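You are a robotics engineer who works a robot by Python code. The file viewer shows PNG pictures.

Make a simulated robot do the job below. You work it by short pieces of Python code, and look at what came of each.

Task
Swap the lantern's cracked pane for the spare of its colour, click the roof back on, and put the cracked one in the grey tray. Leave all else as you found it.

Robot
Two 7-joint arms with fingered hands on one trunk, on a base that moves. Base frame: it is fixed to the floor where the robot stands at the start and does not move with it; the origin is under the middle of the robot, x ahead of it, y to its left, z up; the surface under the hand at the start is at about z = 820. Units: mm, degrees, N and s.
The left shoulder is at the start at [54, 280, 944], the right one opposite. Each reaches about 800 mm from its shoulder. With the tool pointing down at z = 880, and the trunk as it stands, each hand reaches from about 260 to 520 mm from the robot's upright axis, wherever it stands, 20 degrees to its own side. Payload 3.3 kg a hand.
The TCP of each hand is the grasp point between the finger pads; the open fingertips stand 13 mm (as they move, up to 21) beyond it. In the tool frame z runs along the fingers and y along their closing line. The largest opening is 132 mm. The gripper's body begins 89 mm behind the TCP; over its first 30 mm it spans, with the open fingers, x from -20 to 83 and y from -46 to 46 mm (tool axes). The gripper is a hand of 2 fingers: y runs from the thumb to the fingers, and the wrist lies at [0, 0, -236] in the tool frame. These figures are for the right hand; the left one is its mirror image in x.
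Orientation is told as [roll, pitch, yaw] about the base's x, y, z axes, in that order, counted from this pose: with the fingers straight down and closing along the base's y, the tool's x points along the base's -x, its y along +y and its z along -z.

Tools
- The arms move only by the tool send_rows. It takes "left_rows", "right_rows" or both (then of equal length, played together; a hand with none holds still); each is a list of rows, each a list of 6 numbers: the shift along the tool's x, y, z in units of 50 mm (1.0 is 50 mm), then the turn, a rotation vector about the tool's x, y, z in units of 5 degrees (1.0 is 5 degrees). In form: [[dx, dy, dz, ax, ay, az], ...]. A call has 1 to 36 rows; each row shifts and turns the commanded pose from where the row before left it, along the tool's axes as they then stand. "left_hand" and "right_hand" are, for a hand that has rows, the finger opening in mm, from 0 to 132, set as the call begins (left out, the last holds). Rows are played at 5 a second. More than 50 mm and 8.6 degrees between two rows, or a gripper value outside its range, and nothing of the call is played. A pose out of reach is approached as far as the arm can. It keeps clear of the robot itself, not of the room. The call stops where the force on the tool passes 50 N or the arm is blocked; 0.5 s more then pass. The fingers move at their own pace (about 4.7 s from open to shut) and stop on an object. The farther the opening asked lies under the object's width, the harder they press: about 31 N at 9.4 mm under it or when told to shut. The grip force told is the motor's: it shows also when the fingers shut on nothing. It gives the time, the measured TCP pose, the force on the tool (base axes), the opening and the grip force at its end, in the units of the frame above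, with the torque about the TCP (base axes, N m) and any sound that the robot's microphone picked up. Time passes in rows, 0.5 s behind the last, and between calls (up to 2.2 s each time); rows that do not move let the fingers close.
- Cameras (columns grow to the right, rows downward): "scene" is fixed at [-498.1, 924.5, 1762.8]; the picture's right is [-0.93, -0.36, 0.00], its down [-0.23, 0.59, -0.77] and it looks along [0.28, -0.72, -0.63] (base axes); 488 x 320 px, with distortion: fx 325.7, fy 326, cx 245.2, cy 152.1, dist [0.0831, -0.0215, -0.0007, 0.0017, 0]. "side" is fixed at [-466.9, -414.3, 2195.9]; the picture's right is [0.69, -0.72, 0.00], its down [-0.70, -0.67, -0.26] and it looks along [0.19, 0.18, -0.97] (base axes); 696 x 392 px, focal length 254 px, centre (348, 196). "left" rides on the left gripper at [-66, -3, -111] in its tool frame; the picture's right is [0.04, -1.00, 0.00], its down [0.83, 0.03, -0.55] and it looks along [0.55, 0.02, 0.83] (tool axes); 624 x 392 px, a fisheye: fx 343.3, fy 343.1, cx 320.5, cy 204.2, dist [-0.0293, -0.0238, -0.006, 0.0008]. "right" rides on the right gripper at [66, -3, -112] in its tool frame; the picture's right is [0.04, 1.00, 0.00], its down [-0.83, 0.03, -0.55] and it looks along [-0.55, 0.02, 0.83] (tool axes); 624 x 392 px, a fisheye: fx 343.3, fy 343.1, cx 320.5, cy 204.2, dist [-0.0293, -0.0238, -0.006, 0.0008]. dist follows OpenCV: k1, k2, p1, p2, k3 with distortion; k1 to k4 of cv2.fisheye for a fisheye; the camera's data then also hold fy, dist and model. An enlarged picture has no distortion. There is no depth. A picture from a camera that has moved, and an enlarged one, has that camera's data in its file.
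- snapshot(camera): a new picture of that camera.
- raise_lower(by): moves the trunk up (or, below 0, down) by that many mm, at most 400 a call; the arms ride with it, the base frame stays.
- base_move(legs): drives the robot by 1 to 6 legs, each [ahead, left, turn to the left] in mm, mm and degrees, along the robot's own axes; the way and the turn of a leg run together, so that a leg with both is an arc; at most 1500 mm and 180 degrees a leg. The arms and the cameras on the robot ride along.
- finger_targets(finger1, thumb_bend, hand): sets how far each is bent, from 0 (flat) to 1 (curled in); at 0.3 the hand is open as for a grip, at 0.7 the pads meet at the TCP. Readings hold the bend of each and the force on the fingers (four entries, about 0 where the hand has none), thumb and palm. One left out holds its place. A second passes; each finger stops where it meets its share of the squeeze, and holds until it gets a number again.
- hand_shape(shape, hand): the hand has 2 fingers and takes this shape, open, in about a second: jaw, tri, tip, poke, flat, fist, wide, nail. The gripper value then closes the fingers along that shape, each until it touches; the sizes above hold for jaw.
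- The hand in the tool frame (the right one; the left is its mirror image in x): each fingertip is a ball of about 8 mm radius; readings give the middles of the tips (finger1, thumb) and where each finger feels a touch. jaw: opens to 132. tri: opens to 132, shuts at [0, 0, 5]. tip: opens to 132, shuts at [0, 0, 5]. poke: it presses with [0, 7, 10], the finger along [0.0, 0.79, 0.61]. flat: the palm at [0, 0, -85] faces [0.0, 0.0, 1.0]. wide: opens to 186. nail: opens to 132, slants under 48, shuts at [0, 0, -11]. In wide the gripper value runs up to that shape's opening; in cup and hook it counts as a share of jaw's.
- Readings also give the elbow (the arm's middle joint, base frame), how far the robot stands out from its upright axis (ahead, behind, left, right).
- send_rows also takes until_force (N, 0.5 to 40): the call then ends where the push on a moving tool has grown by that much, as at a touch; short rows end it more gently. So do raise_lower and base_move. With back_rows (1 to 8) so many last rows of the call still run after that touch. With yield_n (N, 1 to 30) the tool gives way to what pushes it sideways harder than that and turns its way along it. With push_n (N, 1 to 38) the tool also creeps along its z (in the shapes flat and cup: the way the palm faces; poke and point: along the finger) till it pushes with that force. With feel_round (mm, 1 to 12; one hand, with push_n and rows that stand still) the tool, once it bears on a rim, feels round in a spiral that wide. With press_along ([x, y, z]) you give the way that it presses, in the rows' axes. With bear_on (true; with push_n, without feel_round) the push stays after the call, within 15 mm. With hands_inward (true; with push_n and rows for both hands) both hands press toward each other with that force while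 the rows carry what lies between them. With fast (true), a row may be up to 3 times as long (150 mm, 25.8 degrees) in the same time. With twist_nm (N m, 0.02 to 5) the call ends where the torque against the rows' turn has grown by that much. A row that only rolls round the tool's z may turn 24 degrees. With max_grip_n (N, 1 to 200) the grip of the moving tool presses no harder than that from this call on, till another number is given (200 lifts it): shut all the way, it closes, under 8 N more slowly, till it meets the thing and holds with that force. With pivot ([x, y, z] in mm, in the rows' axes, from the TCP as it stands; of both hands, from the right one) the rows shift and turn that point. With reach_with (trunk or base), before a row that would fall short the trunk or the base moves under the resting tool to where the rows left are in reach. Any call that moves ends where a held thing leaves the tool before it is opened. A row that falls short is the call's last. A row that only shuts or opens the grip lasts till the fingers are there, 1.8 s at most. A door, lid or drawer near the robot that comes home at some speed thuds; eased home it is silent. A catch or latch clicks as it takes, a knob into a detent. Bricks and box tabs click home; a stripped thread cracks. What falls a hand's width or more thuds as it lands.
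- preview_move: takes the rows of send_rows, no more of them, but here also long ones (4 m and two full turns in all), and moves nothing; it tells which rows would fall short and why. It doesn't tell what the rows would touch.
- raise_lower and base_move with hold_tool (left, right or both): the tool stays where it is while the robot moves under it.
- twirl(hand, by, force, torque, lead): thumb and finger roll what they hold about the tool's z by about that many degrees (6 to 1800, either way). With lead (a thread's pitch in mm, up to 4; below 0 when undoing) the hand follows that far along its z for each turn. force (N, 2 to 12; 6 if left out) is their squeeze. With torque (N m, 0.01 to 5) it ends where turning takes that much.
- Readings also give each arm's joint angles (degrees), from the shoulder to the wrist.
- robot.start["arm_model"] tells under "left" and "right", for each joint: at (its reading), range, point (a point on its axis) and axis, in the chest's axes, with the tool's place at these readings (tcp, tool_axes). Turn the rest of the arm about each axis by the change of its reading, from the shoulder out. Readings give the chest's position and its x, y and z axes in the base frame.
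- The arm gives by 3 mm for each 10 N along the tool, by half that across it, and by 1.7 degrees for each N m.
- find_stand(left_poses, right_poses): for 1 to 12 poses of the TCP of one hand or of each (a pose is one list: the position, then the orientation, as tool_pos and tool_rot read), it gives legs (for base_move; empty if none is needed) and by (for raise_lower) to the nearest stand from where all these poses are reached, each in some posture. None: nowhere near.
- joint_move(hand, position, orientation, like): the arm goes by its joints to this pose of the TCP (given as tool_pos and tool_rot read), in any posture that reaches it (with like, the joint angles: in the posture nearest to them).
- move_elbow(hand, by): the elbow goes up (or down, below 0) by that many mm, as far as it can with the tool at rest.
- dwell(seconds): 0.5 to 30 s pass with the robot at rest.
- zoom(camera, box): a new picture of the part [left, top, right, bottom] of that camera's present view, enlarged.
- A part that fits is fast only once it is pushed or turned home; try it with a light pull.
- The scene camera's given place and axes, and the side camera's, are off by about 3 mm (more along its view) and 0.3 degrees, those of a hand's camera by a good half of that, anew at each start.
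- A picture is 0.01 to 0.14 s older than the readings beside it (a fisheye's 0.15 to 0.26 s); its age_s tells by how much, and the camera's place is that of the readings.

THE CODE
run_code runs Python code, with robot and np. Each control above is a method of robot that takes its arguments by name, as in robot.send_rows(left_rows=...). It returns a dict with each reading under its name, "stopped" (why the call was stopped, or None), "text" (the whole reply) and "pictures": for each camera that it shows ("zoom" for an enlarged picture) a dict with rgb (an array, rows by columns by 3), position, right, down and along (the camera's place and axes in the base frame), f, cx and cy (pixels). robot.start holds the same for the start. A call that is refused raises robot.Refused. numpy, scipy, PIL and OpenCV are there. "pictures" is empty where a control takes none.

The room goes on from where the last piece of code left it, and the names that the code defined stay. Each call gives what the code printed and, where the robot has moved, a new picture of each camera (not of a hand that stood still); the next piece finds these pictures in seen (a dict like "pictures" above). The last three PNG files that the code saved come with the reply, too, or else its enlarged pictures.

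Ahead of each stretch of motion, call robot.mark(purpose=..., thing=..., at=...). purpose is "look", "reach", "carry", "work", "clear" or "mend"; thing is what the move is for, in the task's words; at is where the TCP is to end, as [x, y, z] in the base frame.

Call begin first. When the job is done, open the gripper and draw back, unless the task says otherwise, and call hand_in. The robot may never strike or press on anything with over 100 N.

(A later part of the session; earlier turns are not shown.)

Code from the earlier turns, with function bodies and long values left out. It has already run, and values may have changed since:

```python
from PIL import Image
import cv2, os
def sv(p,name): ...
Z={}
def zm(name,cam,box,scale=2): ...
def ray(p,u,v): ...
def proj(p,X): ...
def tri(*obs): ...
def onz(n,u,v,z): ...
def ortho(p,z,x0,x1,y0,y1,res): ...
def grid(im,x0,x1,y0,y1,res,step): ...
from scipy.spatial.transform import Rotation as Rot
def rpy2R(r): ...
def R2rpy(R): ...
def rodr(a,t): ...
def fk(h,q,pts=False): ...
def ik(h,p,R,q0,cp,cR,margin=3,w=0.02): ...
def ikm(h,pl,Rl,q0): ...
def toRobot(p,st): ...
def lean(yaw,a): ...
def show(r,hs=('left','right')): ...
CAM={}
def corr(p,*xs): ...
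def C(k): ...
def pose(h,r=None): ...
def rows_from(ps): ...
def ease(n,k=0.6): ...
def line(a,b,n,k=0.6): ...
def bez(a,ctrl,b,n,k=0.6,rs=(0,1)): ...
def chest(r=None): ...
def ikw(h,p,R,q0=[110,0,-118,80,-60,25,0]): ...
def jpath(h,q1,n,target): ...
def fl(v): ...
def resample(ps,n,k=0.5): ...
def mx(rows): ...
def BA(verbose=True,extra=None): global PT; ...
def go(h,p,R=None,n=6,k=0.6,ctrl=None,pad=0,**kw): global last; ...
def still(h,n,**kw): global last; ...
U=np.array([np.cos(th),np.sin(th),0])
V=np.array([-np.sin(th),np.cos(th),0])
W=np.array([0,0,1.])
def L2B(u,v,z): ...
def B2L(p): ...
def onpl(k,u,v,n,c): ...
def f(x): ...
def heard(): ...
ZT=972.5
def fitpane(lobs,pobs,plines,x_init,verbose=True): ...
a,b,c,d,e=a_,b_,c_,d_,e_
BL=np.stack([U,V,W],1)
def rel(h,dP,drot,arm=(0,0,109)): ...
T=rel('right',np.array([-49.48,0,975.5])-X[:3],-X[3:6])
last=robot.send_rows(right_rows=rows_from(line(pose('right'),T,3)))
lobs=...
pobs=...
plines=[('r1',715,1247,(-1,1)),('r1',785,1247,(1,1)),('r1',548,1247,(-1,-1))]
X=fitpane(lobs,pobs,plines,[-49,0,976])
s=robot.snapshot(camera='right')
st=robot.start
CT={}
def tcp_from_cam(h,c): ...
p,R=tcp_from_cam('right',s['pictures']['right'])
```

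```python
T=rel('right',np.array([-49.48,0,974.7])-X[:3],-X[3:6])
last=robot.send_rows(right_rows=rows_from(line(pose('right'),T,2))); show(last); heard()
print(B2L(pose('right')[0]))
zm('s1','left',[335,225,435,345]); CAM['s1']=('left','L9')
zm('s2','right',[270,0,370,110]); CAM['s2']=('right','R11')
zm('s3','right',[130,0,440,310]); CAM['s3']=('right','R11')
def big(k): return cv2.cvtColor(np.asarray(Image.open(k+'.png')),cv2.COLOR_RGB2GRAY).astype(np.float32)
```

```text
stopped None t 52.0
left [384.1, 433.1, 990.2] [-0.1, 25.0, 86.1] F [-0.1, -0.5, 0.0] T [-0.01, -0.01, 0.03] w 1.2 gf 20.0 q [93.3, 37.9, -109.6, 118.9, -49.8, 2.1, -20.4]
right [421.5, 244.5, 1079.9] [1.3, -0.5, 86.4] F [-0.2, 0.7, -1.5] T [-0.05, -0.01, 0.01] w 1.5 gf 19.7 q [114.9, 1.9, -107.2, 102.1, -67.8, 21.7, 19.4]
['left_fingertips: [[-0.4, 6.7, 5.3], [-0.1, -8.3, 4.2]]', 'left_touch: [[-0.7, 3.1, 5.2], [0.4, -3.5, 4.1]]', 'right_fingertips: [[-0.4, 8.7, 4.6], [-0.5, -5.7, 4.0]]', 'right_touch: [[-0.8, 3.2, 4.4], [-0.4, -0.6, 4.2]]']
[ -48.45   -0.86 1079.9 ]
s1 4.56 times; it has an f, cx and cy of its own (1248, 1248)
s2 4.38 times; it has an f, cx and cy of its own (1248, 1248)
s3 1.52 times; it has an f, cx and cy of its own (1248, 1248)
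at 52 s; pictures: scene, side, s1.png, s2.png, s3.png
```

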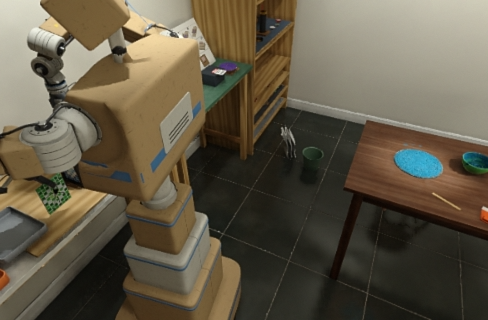

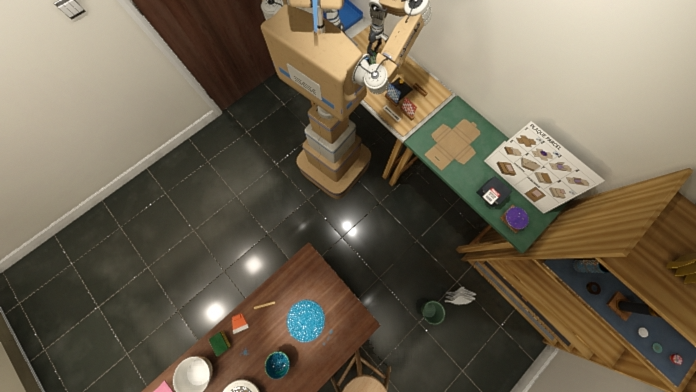

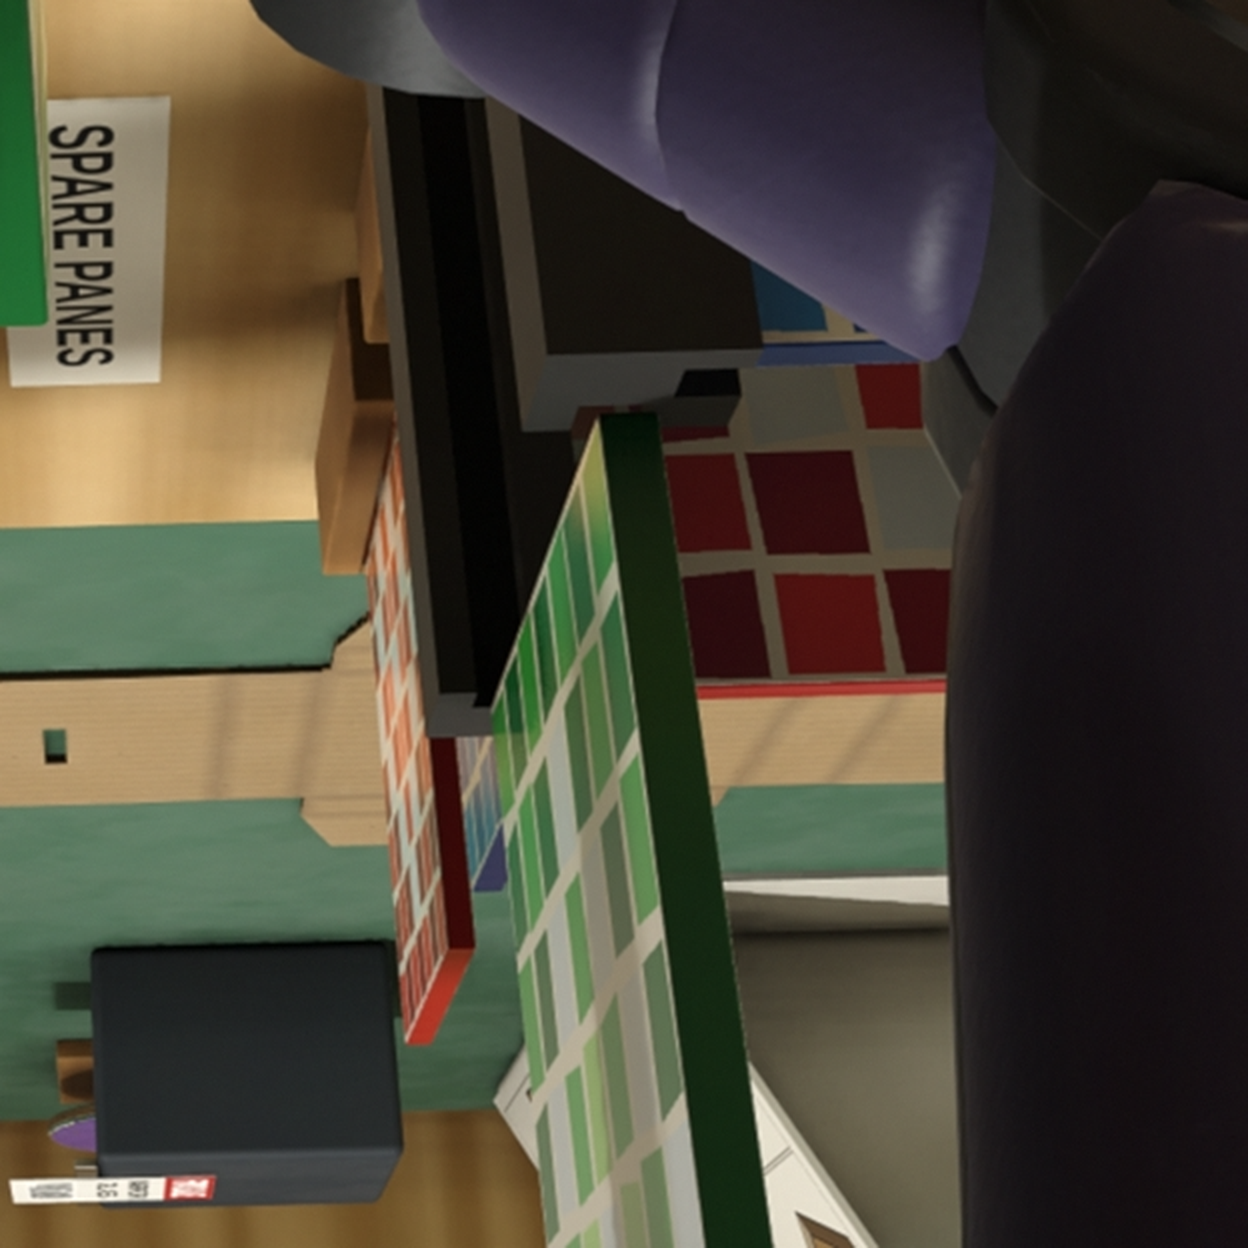

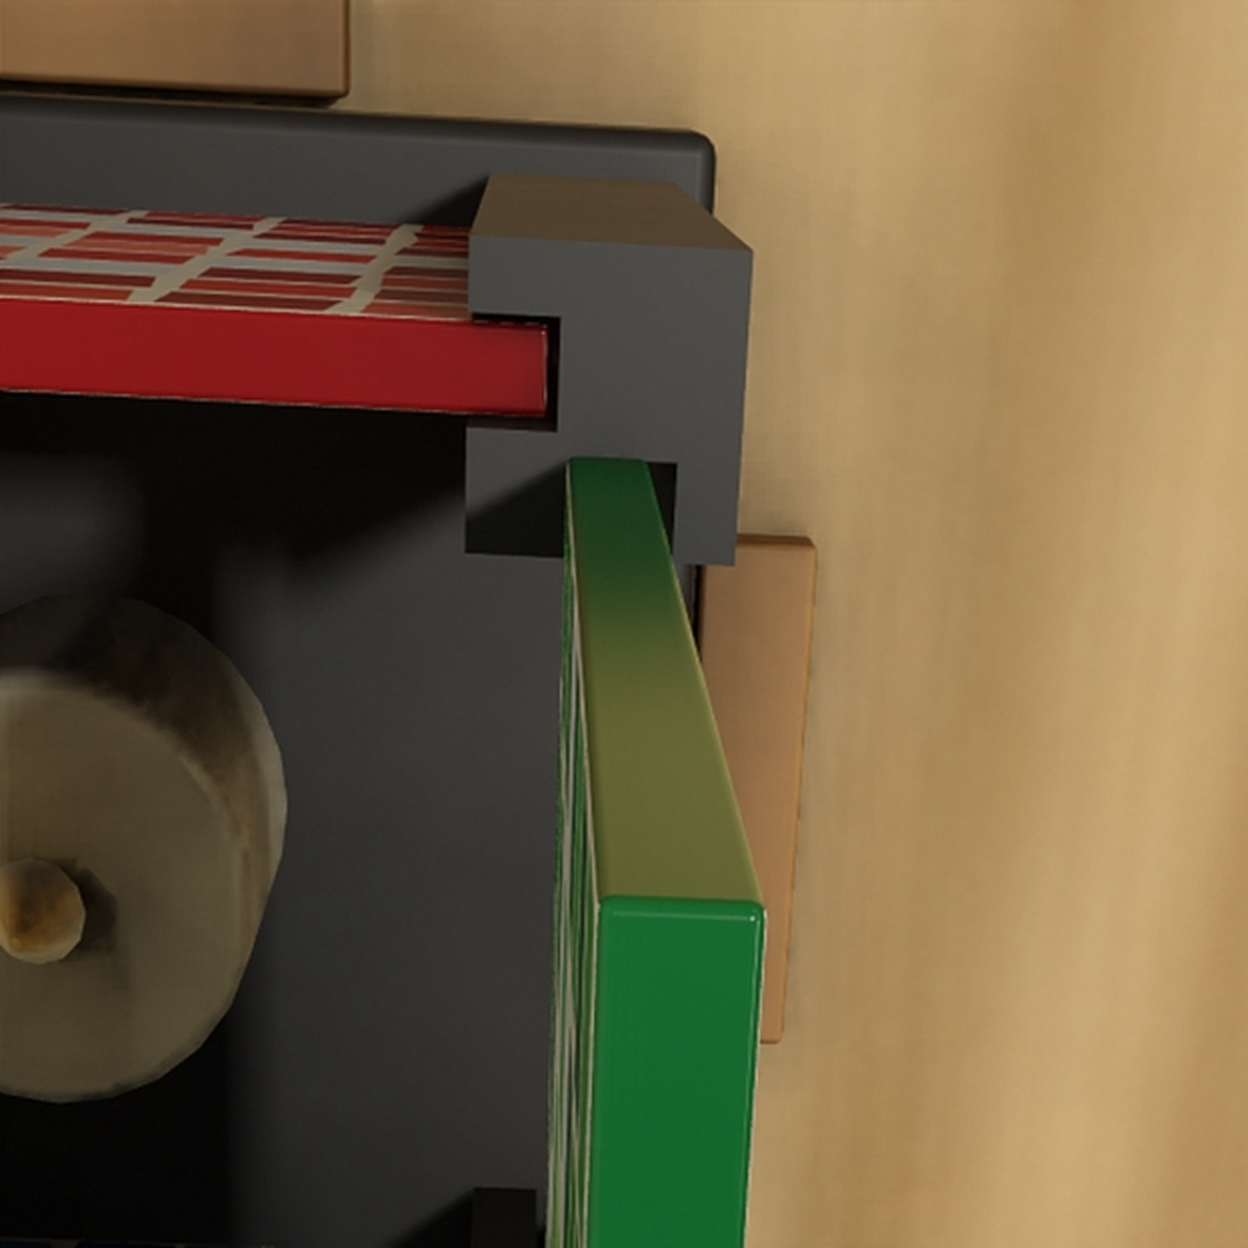

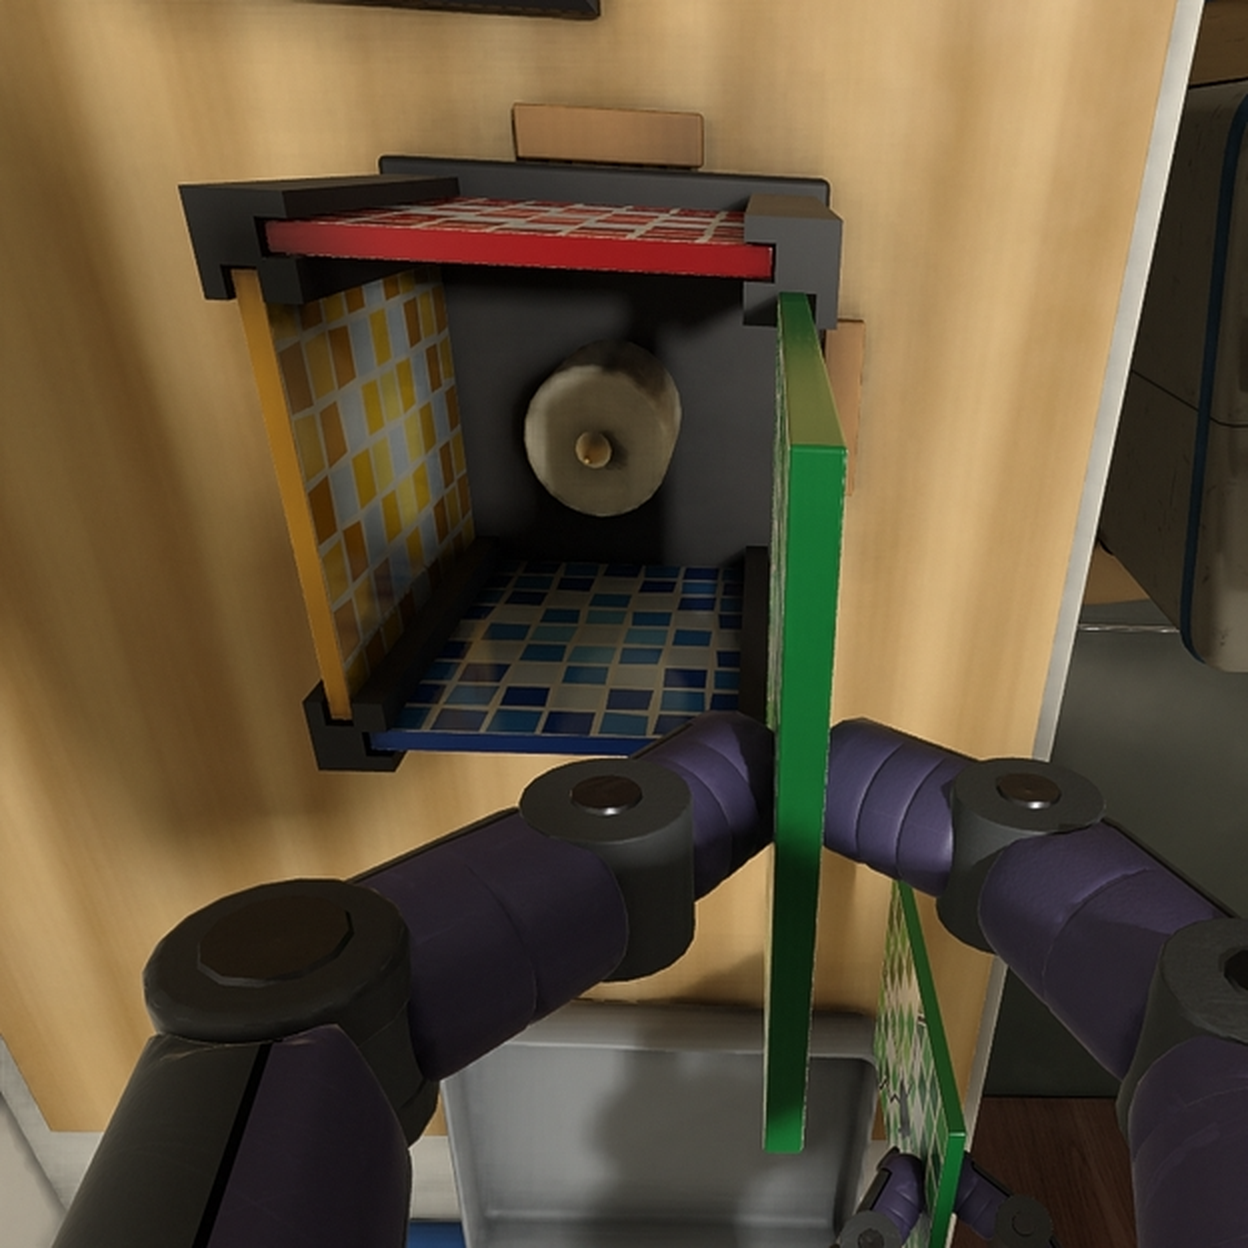

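```python
lobs=[('s2',753,250,(-a,-a,ZT)),('s2',470,235,(-b,-a,ZT)),('s2',470,312,(-b,-d,ZT)),('s2',560,317,(-c,-d,ZT)),('s2',557,431,(-c,-e,ZT)),('s2',465,552,(-b,-b,ZT)),('s2',677,463,(-d,-c,ZT)),('s2',735,565,(-a,-b,ZT)),
('s2',677,183,(-a,-a,850)),
('s3',178,185,(a,-a,ZT)),('s3',205,298,(a,-b,ZT)),('s3',318,769,(a,a,ZT)),('s3',395,771,(b,a,ZT)),
('s1',548,354,(-a,a,ZT)),('s1',762,348,(-b,a,ZT)),('s1',522,431,(-a,b,ZT)),('s1',570,430,(-d,b,ZT)),('s1',579,406,(-d,c,ZT)),('s1',726,425,(-b,b,ZT)),('s1',684,370,(-c,d,ZT)),('s1',674,397,(-c,e,ZT)),
('s1',440,694,(-a,-b,ZT)),('s1',476,693,(-d,-b,ZT)),('s1',473,707,(-d,-c,ZT)),('s1',429,738,(-a,-a,ZT))]
pobs=[('s2',569,457,(1,-1,0)),('s2',648,460,(-1,-1,0)),('s2',598,896,(1,-1,1)),('s2',766,902,(-1,-1,1)),('s3',764,1152,(1,1,1)),('s3',802,1153,(-1,1,1)),
('s1',597,414,(-1,1,0)),('s1',659,412,(1,1,0)),('s1',490,711,(-1,-1,0))]
plines=[('s1',707,1247,(-1,1)),('s1',776,1247,(1,1)),('s1',548,1247,(-1,-1))]
X=fitpane(lobs,pobs,plines,[-49,0,974])
```

```text
[0.9 0.5 1.1 0.5 0.3 0.4 0.5 0.1 0.5 0.8 1.1 1.  0.8 1.7 0.4 0.9 0.9 0.2 0.6 0.8 1.3 0.1 2.3 0.6 2.7] [2.1 0.6 1.7 2.9 0.8 0.6 0.1 0.7 0.2] [-0.9  0.8 -0.6]
pane bottom mid [-48.34  -0.46 972.92] rot uvw [0.04 0.05 0.17] H,W [120.14  89.22] sd [0.06 0.17 0.12 0.05 0.07 0.06 0.45 0.33]
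L9 [-0.05 -1.33 -1.98  0.06  0.02  0.26]
R11 [ 0.92 -2.33 -1.4   0.19  0.   -0.11]
at 52 s; pictures: none, as the robot has not moved
```

```python
T=rel('right',[-1.15,0.8,0],[0,0,0])
last=robot.send_rows(right_rows=rows_from(line(pose('right'),T,1))); show(last); heard()
print(B2L(pose('right')[0]))
zm('t1','left',[360,245,410,315]); CAM['t1']=('left','L9')
zm('t2','right',[270,0,370,110]); CAM['t2']=('right','R12')
```

```text
stopped None t 52.7
left [384.1, 433.0, 990.3] [-0.1, 25.0, 86.1] F [0.8, 0.3, -1.6] T [-0.01, 0.03, 0.02] w 1.2 gf 20.1 q [93.3, 37.9, -109.6, 118.9, -49.8, 2.1, -20.4]
right [422.6, 245.8, 1081.6] [1.5, -0.4, 87.1] F [0.0, 0.1, -0.8] T [-0.03, -0.02, -0.03] w 1.5 gf 20.0 q [115.0, 1.7, -107.1, 102.0, -67.9, 21.9, 19.1]
['left_fingertips: [[-0.4, 6.7, 5.3], [-0.1, -8.3, 4.2]]', 'left_touch: [[-0.3, 2.3, 5.1], [0.4, -2.8, 4.4]]', 'right_fingertips: [[-0.4, 8.7, 4.6], [-0.5, -5.7, 4.0]]', 'right_touch: [[0.1, 4.1, 4.1], [0.2, -0.9, 3.5]]']
[ -47.44    0.52 1081.6 ]
t1 6.78 times; it has an f, cx and cy of its own (1248, 1248)
t2 4.38 times; it has an f, cx and cy of its own (1248, 1248)
at 53 s; pictures: scene, side, t1.png, t2.png
```

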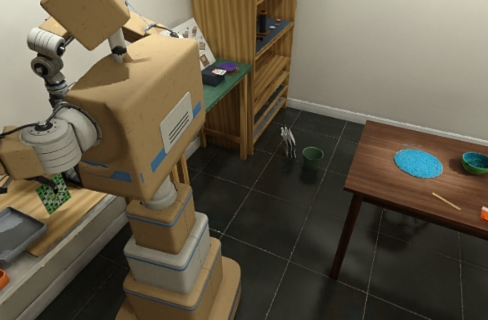

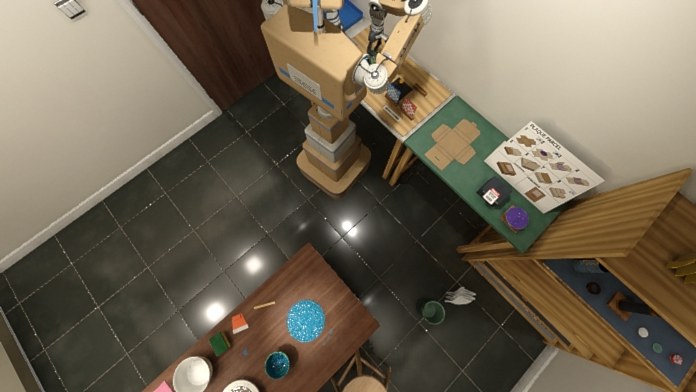

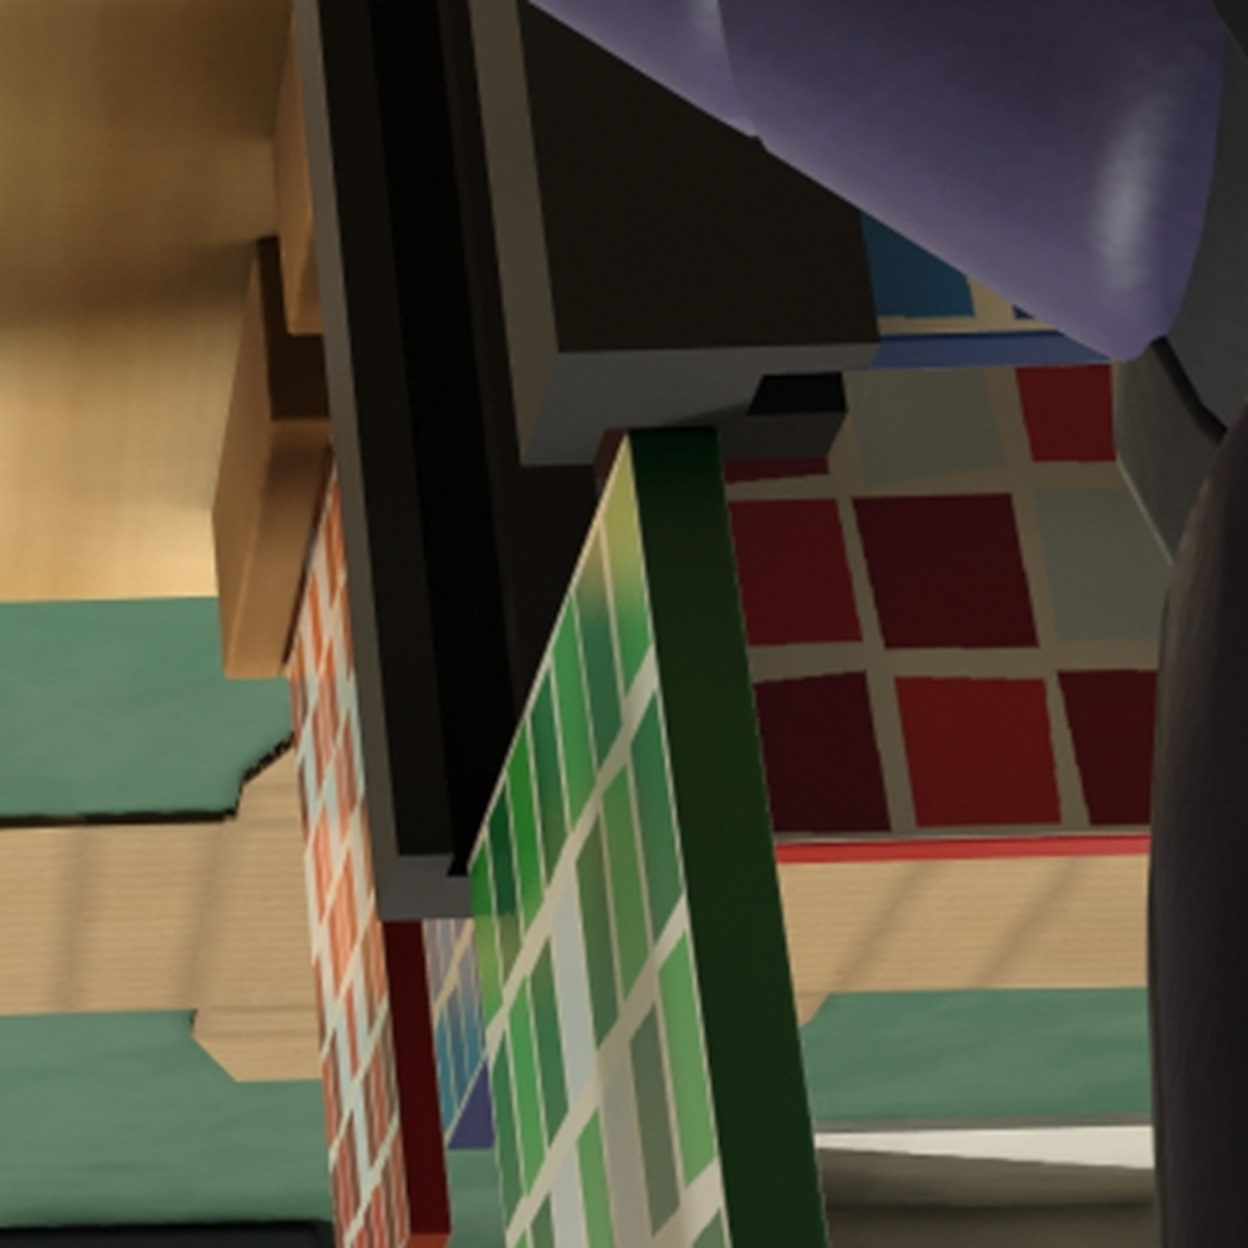

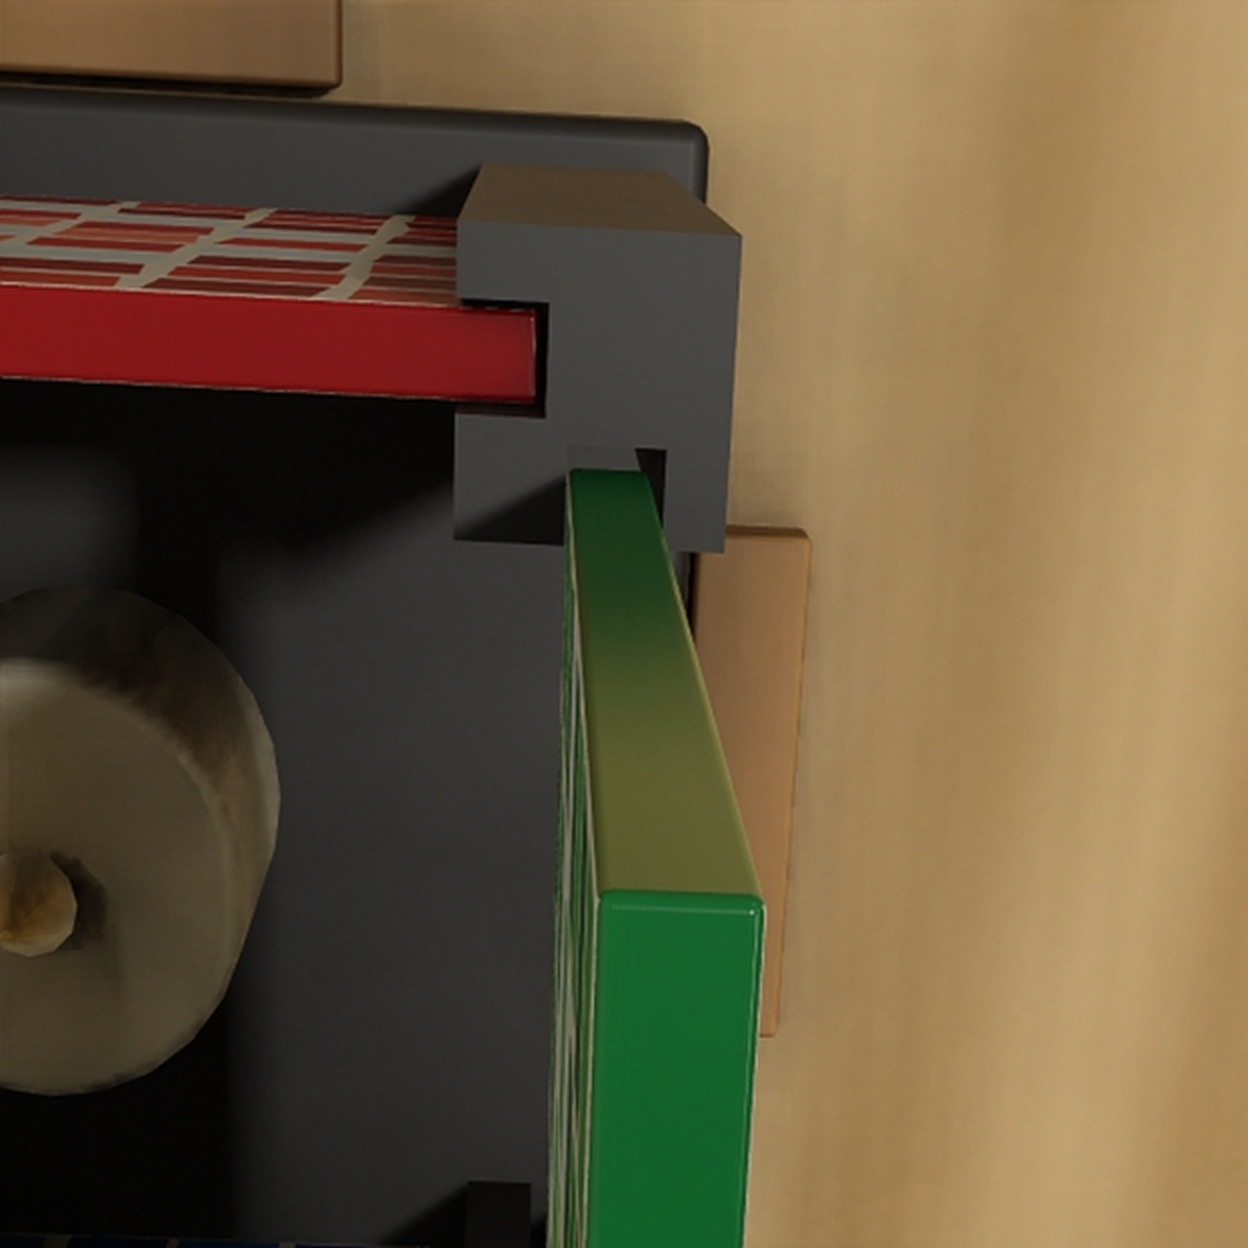

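```python
def lrows(h,ds):
    p,R=pose(h); return [[float(x) for x in R.T@(BL@np.array(d,float))/50]+[0,0,0] for d in ds]
robot.mark(purpose='work',thing="green spare pane",at=fl(L2B(-48.5,0,958)))
last=robot.send_rows(right_rows=lrows('right',[(-0.7,-0.5,0),(0,0,-1),(0,0,-1.5),(0,0,-2.5),(0,0,-3),(0,0,-4)]),until_force=3); show(last); heard()
print(B2L(pose('right')[0]))
zm('t3','left',[360,245,410,315]); CAM['t3']=('left','L9')
zm('t4','right',[270,0,370,110]); CAM['t4']=('right','R13')
```

```text
stopped None t 54.4
left [384.1, 433.1, 990.4] [-0.1, 25.0, 86.1] F [0.2, -0.3, -1.8] T [0.05, 0.03, -0.01] w 1.2 gf 20.1 q [93.5, 37.9, -109.5, 119.0, -49.9, 2.2, -20.3]
right [419.7, 246.0, 1069.5] [1.4, -0.4, 86.9] F [0.4, 0.5, -1.0] T [-0.02, -0.04, -0.02] w 1.5 gf 20.1 q [114.5, 1.1, -108.9, 102.4, -66.0, 20.8, 19.9]
['left_fingertips: [[-0.4, 6.7, 5.3], [-0.1, -8.3, 4.2]]', 'left_touch: [[0.1, 1.7, 4.9], [0.1, -2.9, 3.9]]', 'right_fingertips: [[-0.4, 8.7, 4.6], [-0.5, -5.7, 4.0]]', 'right_touch: [[1.1, 4.1, 2.5], [-0.6, -1.3, 4.0]]']
[ -50.35    0.52 1069.5 ]
t3 6.78 times; it has an f, cx and cy of its own (1248, 1248)
t4 4.38 times; it has an f, cx and cy of its own (1248, 1248)
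at 54 s; pictures: scene, right, side, t3.png, t4.png
```

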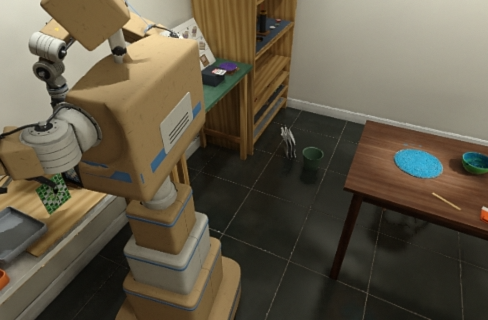

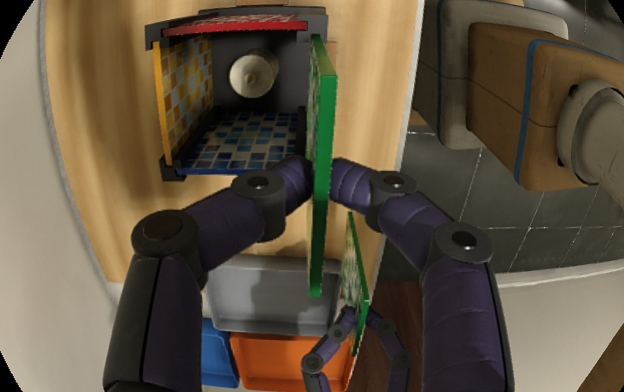

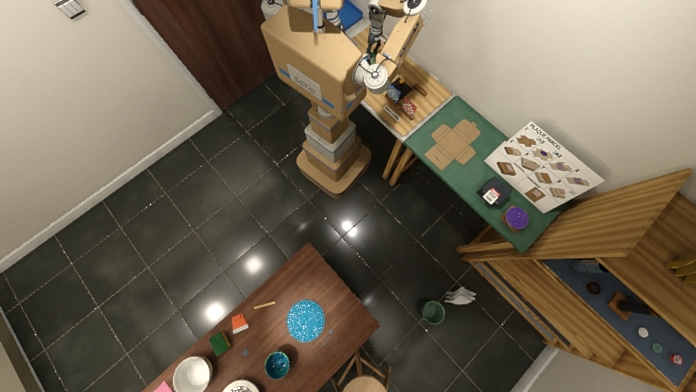

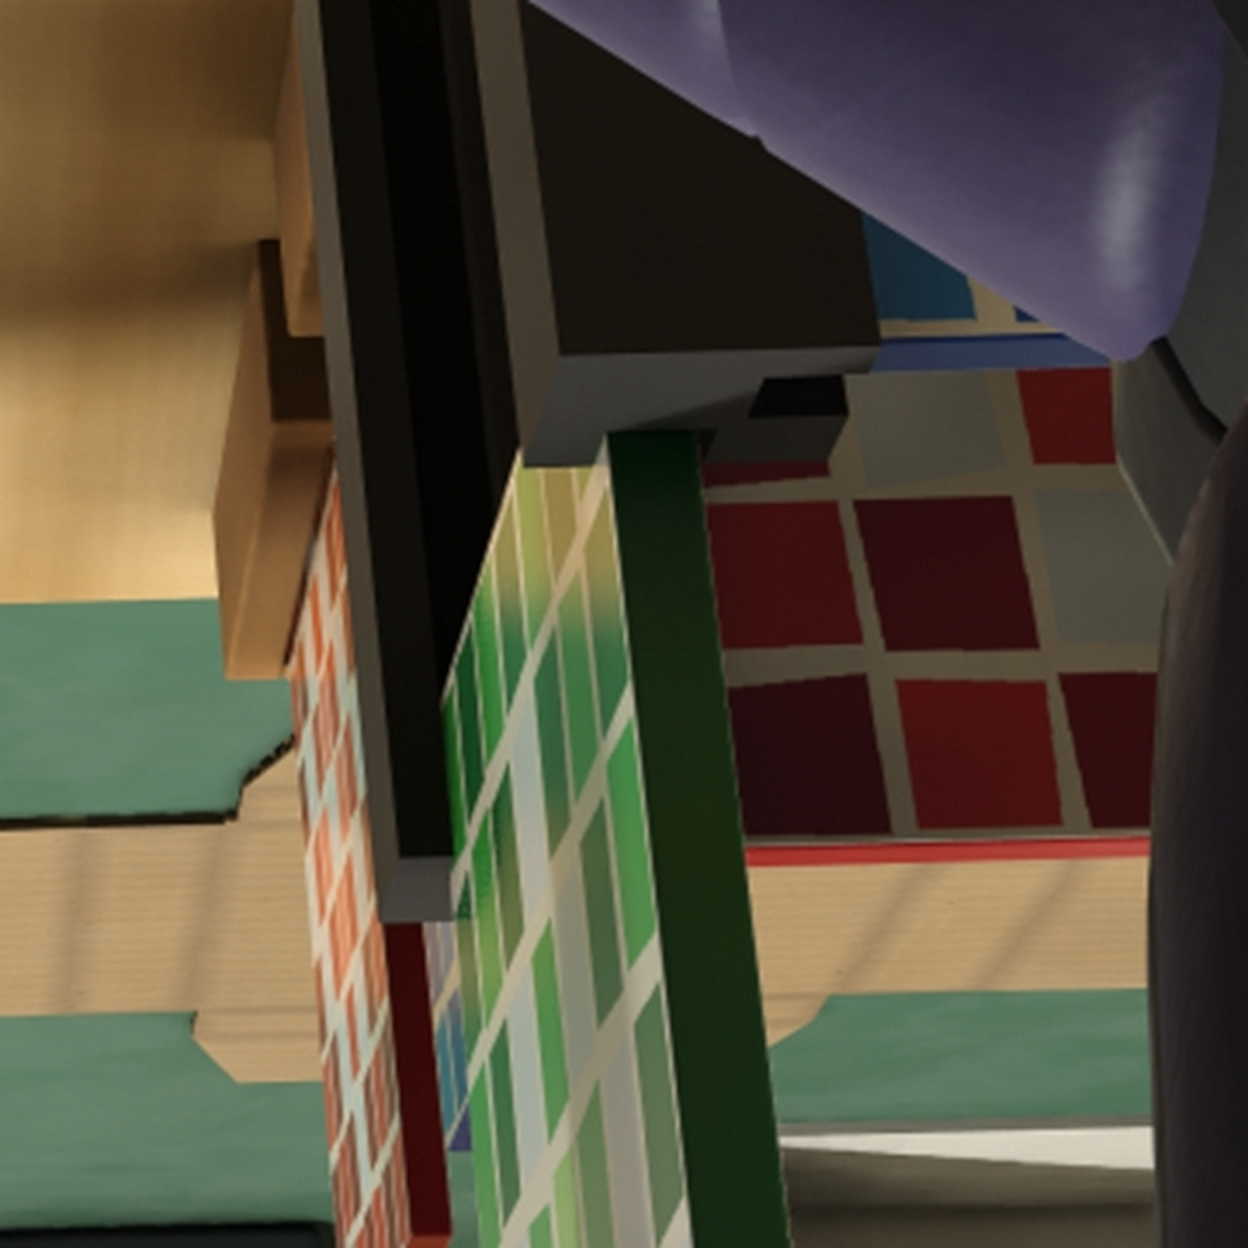

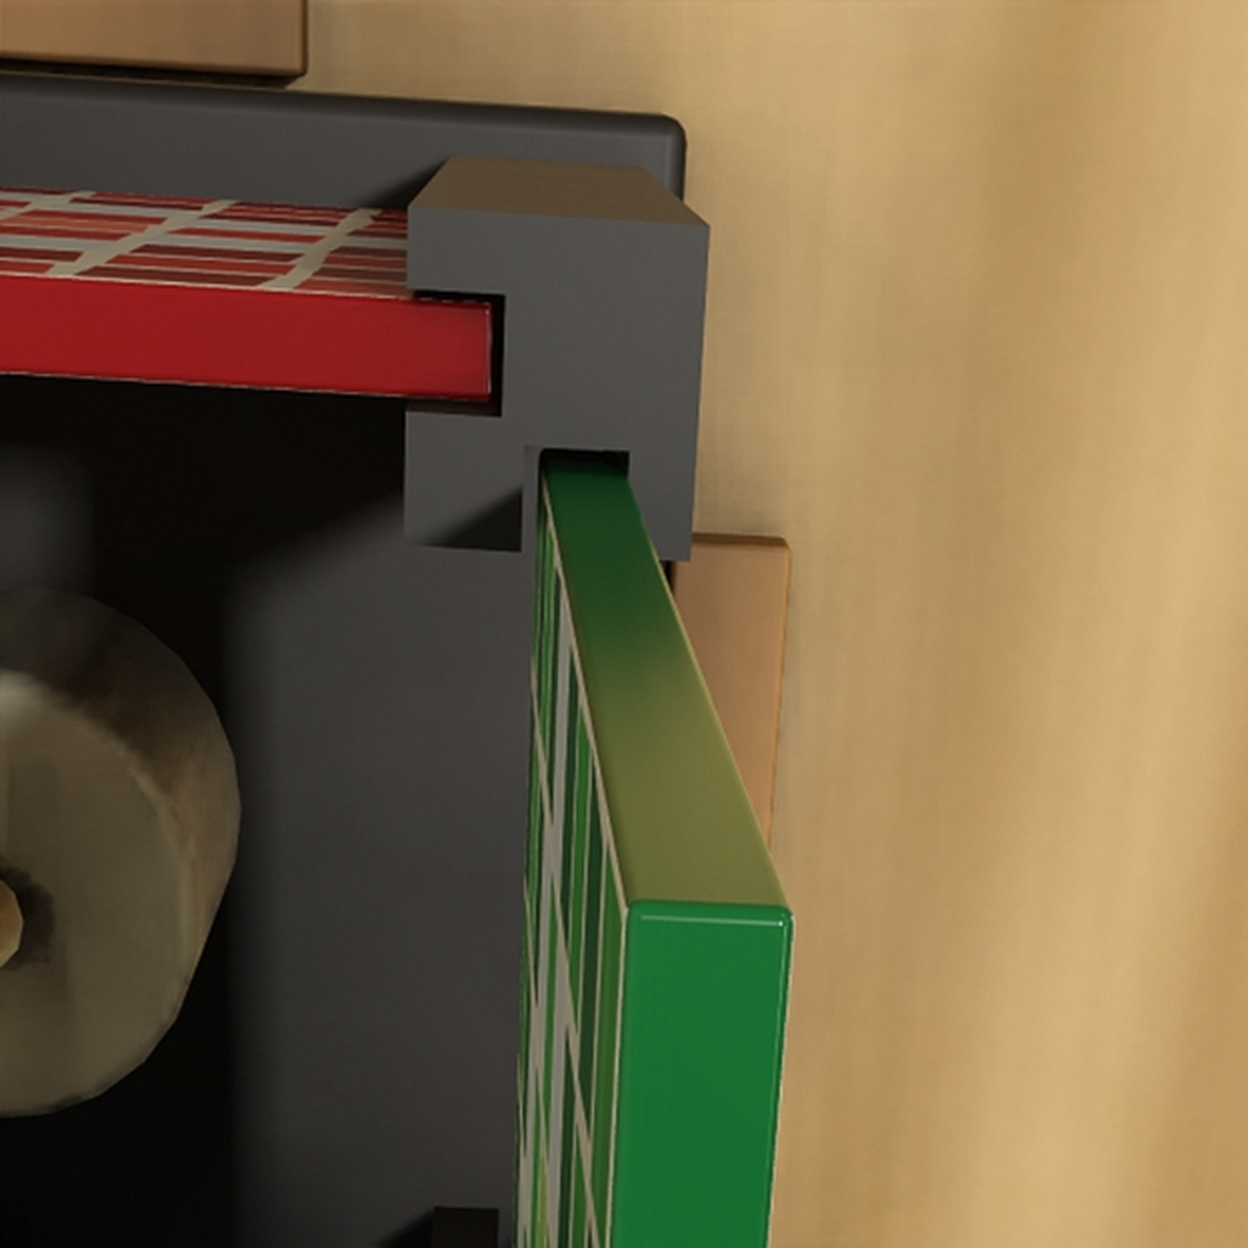

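```python
ds=[(0.5,0,-5)]*3+[(0,0,-5)]*17+[(0,0,-4),(0,0,-3),(0,0,-2),(0,0,-2),(0,0,-2),(0,0,-2)]
last=robot.send_rows(right_rows=lrows('right',ds),until_force=5); show(last); heard()
print(B2L(pose('right')[0]))
zm('t5','left',[335,225,435,345]); CAM['t5']=('left','L9')
zm('t6','right',[130,0,440,330]); CAM['t6']=('right','R14')
```

```text
stopped stopped in row 25 (right hand): the force on the tool changed by as much as was asked; the commanded pose now lies on the row's line, as far along as the tool got t 59.9
left [384.1, 432.6, 990.3] [-0.1, 25.0, 86.1] F [-0.4, 0.6, -1.4] T [0.03, 0.05, 0.0] w 1.7 gf 20.1 q [93.5, 37.9, -109.5, 119.0, -49.9, 2.2, -20.3]
right [420.0, 246.7, 958.7] [1.5, -0.3, 87.0] F [-0.5, -3.2, 0.0] T [-0.01, -0.01, 0.04] w 1.5 gf 20.3 q [99.5, -2.5, -117.8, 96.1, -60.2, 7.4, 16.3]
['left_fingertips: [[-0.4, 6.7, 5.3], [-0.1, -8.3, 4.2]]', 'left_touch: [[-0.4, 2.5, 4.7], [-0.3, -2.8, 4.8]]', 'right_fingertips: [[-0.4, 8.7, 4.6], [-0.5, -5.7, 4.0]]', 'right_touch: [[-0.2, 3.8, 3.3], [-0.8, -1.4, 4.2]]']
[-50.1    1.24 958.7 ]
t5 4.56 times; it has an f, cx and cy of its own (1248, 1248)
t6 1.44 times; it has an f, cx and cy of its own (1248, 1248)
at 60 s; pictures: scene, right, side, t5.png, t6.png
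```

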